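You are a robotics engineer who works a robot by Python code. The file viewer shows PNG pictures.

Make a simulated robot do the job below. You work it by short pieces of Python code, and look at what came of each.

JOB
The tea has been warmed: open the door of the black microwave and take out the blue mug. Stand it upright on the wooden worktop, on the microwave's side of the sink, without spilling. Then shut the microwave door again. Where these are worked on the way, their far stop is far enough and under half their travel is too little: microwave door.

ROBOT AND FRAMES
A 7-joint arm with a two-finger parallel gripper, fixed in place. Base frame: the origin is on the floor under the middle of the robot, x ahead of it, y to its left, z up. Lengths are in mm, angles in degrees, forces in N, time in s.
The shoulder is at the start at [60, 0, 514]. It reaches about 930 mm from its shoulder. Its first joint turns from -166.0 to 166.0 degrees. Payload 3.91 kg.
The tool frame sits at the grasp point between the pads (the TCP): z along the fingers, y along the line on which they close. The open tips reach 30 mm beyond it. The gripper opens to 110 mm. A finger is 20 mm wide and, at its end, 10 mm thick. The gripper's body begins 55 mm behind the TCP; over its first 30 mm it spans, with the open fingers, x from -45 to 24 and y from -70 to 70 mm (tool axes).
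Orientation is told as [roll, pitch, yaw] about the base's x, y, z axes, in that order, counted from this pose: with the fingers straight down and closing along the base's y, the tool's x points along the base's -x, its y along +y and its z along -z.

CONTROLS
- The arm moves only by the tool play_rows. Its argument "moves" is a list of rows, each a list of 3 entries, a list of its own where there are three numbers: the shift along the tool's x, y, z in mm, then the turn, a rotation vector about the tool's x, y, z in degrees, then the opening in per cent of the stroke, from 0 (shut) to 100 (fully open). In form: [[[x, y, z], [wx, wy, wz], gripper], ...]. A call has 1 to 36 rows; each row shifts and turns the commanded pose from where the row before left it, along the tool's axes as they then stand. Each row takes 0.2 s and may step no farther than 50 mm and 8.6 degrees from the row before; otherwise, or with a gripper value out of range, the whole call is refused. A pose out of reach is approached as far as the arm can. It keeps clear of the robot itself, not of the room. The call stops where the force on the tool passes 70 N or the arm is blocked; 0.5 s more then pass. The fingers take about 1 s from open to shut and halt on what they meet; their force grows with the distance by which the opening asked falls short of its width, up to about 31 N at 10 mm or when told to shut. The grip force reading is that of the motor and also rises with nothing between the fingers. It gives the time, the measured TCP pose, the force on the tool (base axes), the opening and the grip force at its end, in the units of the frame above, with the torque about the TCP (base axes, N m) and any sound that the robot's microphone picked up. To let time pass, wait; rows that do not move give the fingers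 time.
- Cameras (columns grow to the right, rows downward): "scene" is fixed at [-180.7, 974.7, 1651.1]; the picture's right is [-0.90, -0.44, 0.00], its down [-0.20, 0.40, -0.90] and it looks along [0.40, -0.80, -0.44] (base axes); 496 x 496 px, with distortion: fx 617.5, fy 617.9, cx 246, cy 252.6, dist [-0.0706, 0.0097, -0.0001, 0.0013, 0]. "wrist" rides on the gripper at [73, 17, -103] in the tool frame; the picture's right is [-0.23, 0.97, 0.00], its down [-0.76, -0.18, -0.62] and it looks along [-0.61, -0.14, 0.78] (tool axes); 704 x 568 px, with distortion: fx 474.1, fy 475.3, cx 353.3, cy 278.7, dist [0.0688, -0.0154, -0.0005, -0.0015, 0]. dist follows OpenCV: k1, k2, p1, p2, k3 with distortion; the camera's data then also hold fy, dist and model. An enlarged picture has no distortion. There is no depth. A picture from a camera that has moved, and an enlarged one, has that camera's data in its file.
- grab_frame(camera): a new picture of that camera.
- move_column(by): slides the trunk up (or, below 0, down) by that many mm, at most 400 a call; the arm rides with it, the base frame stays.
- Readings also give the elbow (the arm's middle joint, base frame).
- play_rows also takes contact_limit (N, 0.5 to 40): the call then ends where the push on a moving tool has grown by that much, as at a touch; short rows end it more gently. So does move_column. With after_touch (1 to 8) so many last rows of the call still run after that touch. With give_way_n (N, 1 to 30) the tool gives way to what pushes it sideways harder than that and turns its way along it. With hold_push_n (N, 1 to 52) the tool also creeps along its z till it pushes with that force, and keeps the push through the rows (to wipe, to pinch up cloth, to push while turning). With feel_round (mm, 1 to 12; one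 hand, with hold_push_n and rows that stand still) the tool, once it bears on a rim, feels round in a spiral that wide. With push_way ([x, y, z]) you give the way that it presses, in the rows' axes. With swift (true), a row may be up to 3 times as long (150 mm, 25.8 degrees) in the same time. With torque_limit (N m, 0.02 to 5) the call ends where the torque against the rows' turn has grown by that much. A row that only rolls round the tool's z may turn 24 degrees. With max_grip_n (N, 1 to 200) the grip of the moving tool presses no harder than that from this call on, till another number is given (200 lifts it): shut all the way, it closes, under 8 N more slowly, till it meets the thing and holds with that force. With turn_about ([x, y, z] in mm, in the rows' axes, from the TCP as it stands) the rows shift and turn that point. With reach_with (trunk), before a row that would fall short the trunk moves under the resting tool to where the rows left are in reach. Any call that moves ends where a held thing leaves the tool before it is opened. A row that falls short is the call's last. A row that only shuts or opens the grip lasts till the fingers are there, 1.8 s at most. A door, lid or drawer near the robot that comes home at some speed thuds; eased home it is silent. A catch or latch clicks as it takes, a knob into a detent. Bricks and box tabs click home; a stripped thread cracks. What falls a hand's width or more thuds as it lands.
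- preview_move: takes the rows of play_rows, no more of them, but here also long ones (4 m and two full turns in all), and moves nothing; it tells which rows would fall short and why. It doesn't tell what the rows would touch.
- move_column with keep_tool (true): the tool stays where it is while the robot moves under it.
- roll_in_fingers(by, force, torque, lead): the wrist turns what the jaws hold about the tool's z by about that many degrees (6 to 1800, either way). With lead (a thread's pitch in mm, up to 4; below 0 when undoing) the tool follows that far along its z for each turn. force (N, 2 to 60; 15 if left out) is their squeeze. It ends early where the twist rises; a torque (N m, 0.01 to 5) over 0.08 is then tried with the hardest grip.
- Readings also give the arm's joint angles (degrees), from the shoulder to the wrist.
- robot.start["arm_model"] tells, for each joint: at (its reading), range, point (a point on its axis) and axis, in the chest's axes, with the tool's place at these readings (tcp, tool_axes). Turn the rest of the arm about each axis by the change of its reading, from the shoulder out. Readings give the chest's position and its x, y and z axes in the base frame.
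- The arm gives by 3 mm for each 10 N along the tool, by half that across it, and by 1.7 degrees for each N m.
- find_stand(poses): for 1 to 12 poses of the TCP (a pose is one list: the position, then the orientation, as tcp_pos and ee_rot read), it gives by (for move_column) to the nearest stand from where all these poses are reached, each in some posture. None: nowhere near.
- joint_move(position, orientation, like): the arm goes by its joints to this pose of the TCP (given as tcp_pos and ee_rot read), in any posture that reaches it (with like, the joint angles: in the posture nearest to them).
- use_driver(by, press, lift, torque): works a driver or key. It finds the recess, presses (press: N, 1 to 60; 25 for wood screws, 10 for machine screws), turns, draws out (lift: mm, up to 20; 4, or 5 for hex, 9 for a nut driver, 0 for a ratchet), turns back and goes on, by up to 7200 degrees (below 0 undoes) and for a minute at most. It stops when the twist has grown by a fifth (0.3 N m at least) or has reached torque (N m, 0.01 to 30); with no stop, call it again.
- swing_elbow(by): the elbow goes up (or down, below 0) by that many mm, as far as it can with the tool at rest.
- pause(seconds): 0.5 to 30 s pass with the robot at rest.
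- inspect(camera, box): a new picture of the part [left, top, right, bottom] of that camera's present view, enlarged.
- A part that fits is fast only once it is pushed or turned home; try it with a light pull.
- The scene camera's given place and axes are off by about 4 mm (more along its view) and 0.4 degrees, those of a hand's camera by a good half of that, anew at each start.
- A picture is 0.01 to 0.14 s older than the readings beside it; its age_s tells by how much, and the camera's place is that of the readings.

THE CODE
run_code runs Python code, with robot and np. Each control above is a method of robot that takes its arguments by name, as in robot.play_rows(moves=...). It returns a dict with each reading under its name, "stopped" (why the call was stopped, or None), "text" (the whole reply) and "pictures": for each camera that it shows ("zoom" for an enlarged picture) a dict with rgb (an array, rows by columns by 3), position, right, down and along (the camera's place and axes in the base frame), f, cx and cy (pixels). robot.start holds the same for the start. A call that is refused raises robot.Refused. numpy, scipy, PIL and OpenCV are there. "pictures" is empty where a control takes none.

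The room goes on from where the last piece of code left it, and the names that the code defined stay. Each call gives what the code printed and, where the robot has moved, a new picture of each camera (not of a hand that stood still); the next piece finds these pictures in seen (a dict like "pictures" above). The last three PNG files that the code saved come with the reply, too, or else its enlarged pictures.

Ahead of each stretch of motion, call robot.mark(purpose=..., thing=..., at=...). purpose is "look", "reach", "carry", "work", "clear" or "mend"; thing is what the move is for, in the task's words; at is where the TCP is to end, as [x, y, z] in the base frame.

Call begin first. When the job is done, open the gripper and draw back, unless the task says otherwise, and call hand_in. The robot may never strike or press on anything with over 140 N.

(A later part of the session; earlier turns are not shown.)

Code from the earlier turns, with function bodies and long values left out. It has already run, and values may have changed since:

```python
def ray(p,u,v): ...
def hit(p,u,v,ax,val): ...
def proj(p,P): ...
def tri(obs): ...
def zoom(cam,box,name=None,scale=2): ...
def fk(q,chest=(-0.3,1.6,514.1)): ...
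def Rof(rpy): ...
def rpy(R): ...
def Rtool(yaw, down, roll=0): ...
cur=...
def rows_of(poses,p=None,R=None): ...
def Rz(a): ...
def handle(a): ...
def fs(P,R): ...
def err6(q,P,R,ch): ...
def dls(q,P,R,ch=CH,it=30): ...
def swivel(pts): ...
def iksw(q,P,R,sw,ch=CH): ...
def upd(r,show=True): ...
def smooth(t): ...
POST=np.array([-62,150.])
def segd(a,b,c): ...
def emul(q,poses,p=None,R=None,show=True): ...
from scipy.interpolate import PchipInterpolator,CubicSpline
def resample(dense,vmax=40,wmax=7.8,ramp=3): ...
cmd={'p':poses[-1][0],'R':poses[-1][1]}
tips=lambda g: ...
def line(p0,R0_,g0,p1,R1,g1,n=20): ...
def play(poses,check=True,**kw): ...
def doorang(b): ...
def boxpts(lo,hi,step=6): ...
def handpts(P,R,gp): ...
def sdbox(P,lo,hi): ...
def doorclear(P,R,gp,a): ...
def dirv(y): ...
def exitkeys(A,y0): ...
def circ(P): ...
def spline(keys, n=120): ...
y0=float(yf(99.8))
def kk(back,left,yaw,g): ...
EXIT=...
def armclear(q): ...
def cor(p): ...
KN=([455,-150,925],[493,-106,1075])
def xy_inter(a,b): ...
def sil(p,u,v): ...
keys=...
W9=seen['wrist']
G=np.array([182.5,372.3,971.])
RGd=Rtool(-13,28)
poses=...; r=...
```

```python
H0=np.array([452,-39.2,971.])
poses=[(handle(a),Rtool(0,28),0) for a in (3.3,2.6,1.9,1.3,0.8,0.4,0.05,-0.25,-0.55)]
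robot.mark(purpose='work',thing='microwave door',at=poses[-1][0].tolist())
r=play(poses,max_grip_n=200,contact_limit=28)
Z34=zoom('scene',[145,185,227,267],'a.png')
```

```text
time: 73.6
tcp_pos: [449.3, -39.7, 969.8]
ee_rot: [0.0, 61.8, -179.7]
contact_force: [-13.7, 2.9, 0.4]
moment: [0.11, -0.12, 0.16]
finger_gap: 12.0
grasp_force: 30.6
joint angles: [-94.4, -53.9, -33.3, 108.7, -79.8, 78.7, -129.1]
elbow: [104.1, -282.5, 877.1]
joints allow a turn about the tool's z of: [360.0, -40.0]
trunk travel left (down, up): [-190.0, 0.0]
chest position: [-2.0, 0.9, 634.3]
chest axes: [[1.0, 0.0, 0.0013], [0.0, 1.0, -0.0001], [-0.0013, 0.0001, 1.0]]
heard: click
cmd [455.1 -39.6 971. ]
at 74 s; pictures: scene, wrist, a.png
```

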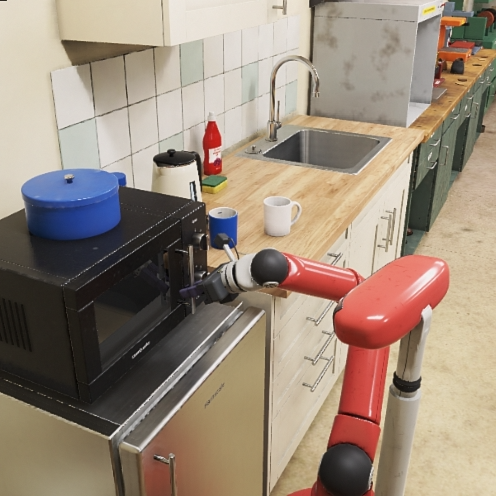

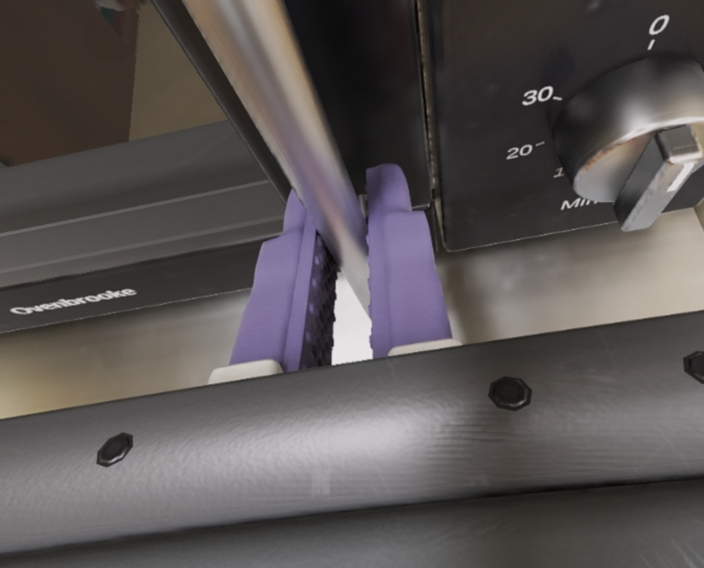

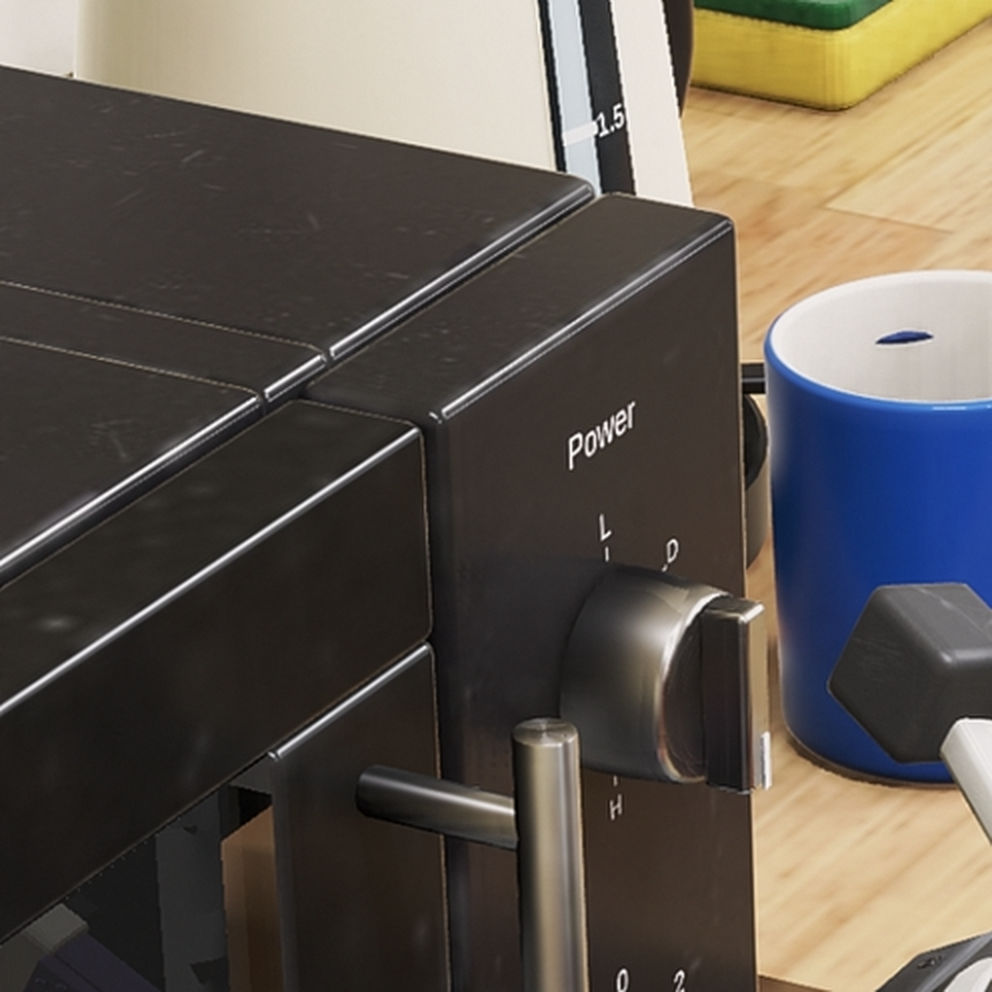

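```python
P=cmd['p'].copy()
keys=[list(P)+[0,28,40],[400,-40,976,0,28,60],[320,-42,985,0,28,100]]
robot.mark(purpose='clear',thing='microwave door',at=[320,-42,985])
r=play([(P,cmd['R'],40)]+resample(spline(keys),vmax=30))
Z35=zoom('scene',[0,130,330,460],'a.png')
Z36=zoom('scene',[145,185,227,267],'b.png')
Z37=zoom('scene',[170,160,330,320],'c.png')
```

```text
time: 77.7
tcp_pos: [320.4, -41.1, 981.4]
ee_rot: [-0.1, 61.6, -180.1]
contact_force: [-0.7, 0.2, 0.3]
moment: [0.01, -0.01, -0.01]
finger_gap: 110.2
grasp_force: 0.0
joint angles: [-84.4, -57.7, -13.1, 114.5, -69.0, 90.0, -126.9]
elbow: [38.7, -295.7, 865.3]
joints allow a turn about the tool's z of: [360.0, -50.0]
trunk travel left (down, up): [-190.0, 0.0]
chest position: [0.8, -0.3, 634.4]
chest axes: [[1.0, 0.0, 0.0], [0.0, 1.0, 0.0006], [0.0, -0.0006, 1.0]]
cmd [320. -42. 985.]
at 78 s; pictures: scene, wrist, a.png, b.png, c.png
```

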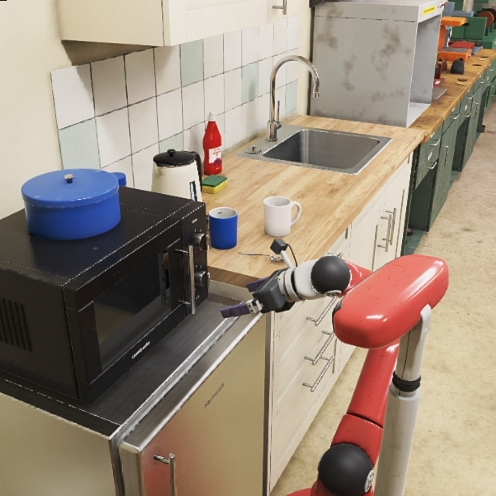

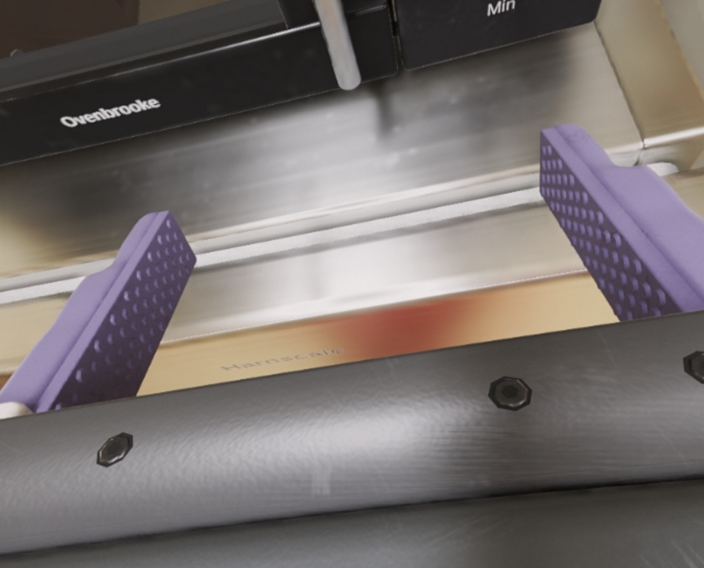

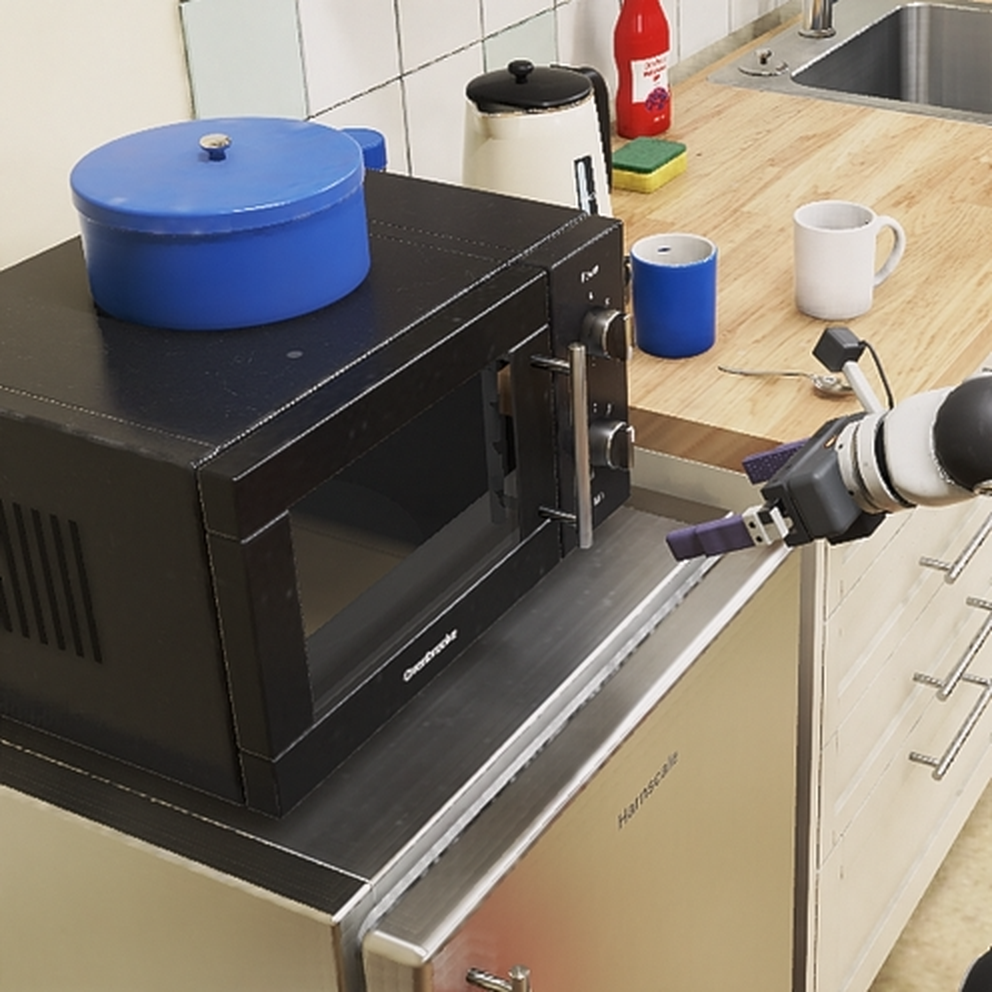

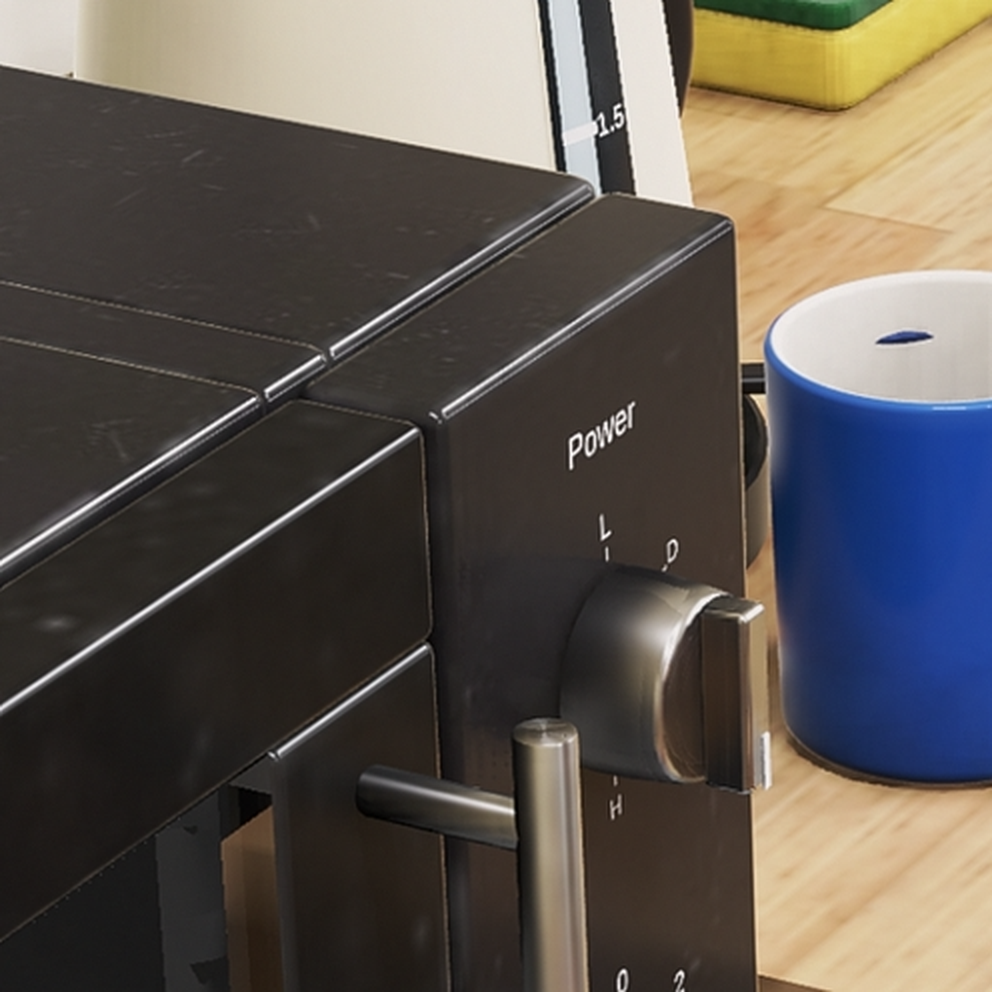

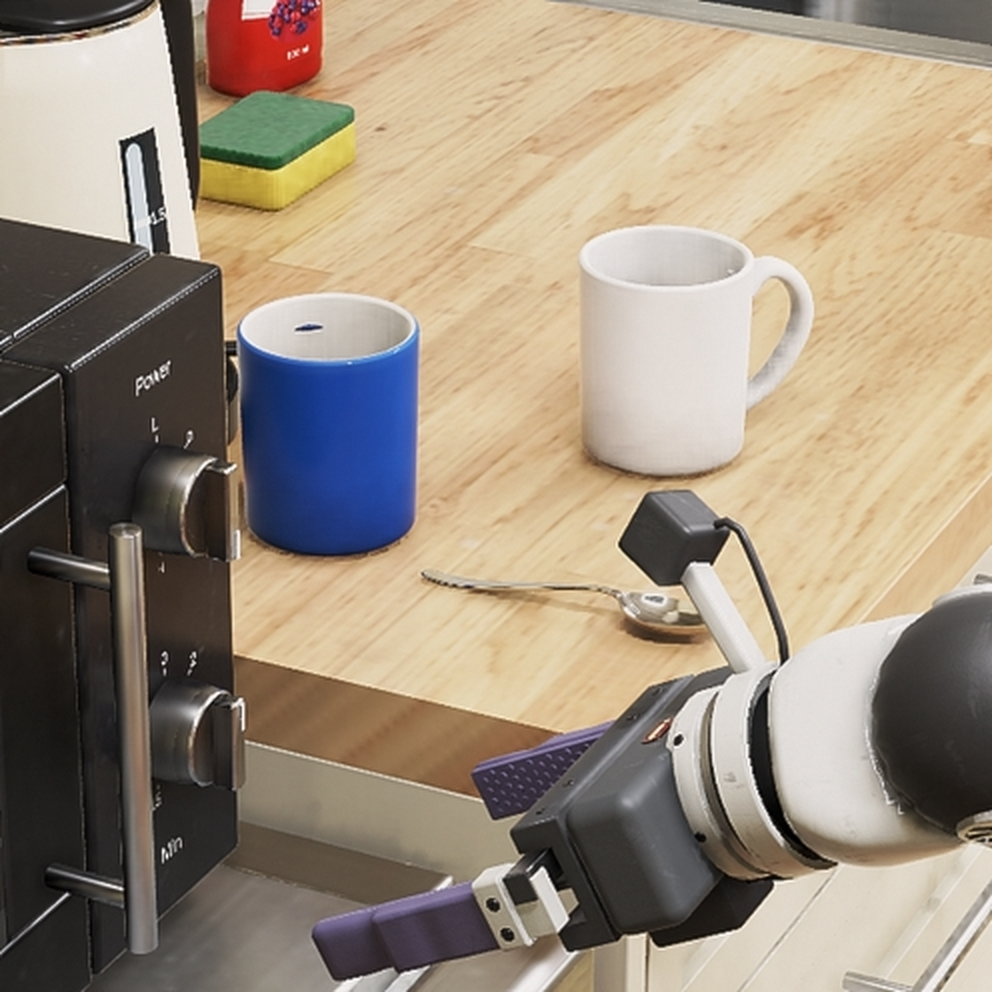

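Request:
hand_in()

```text
Handed in.
```

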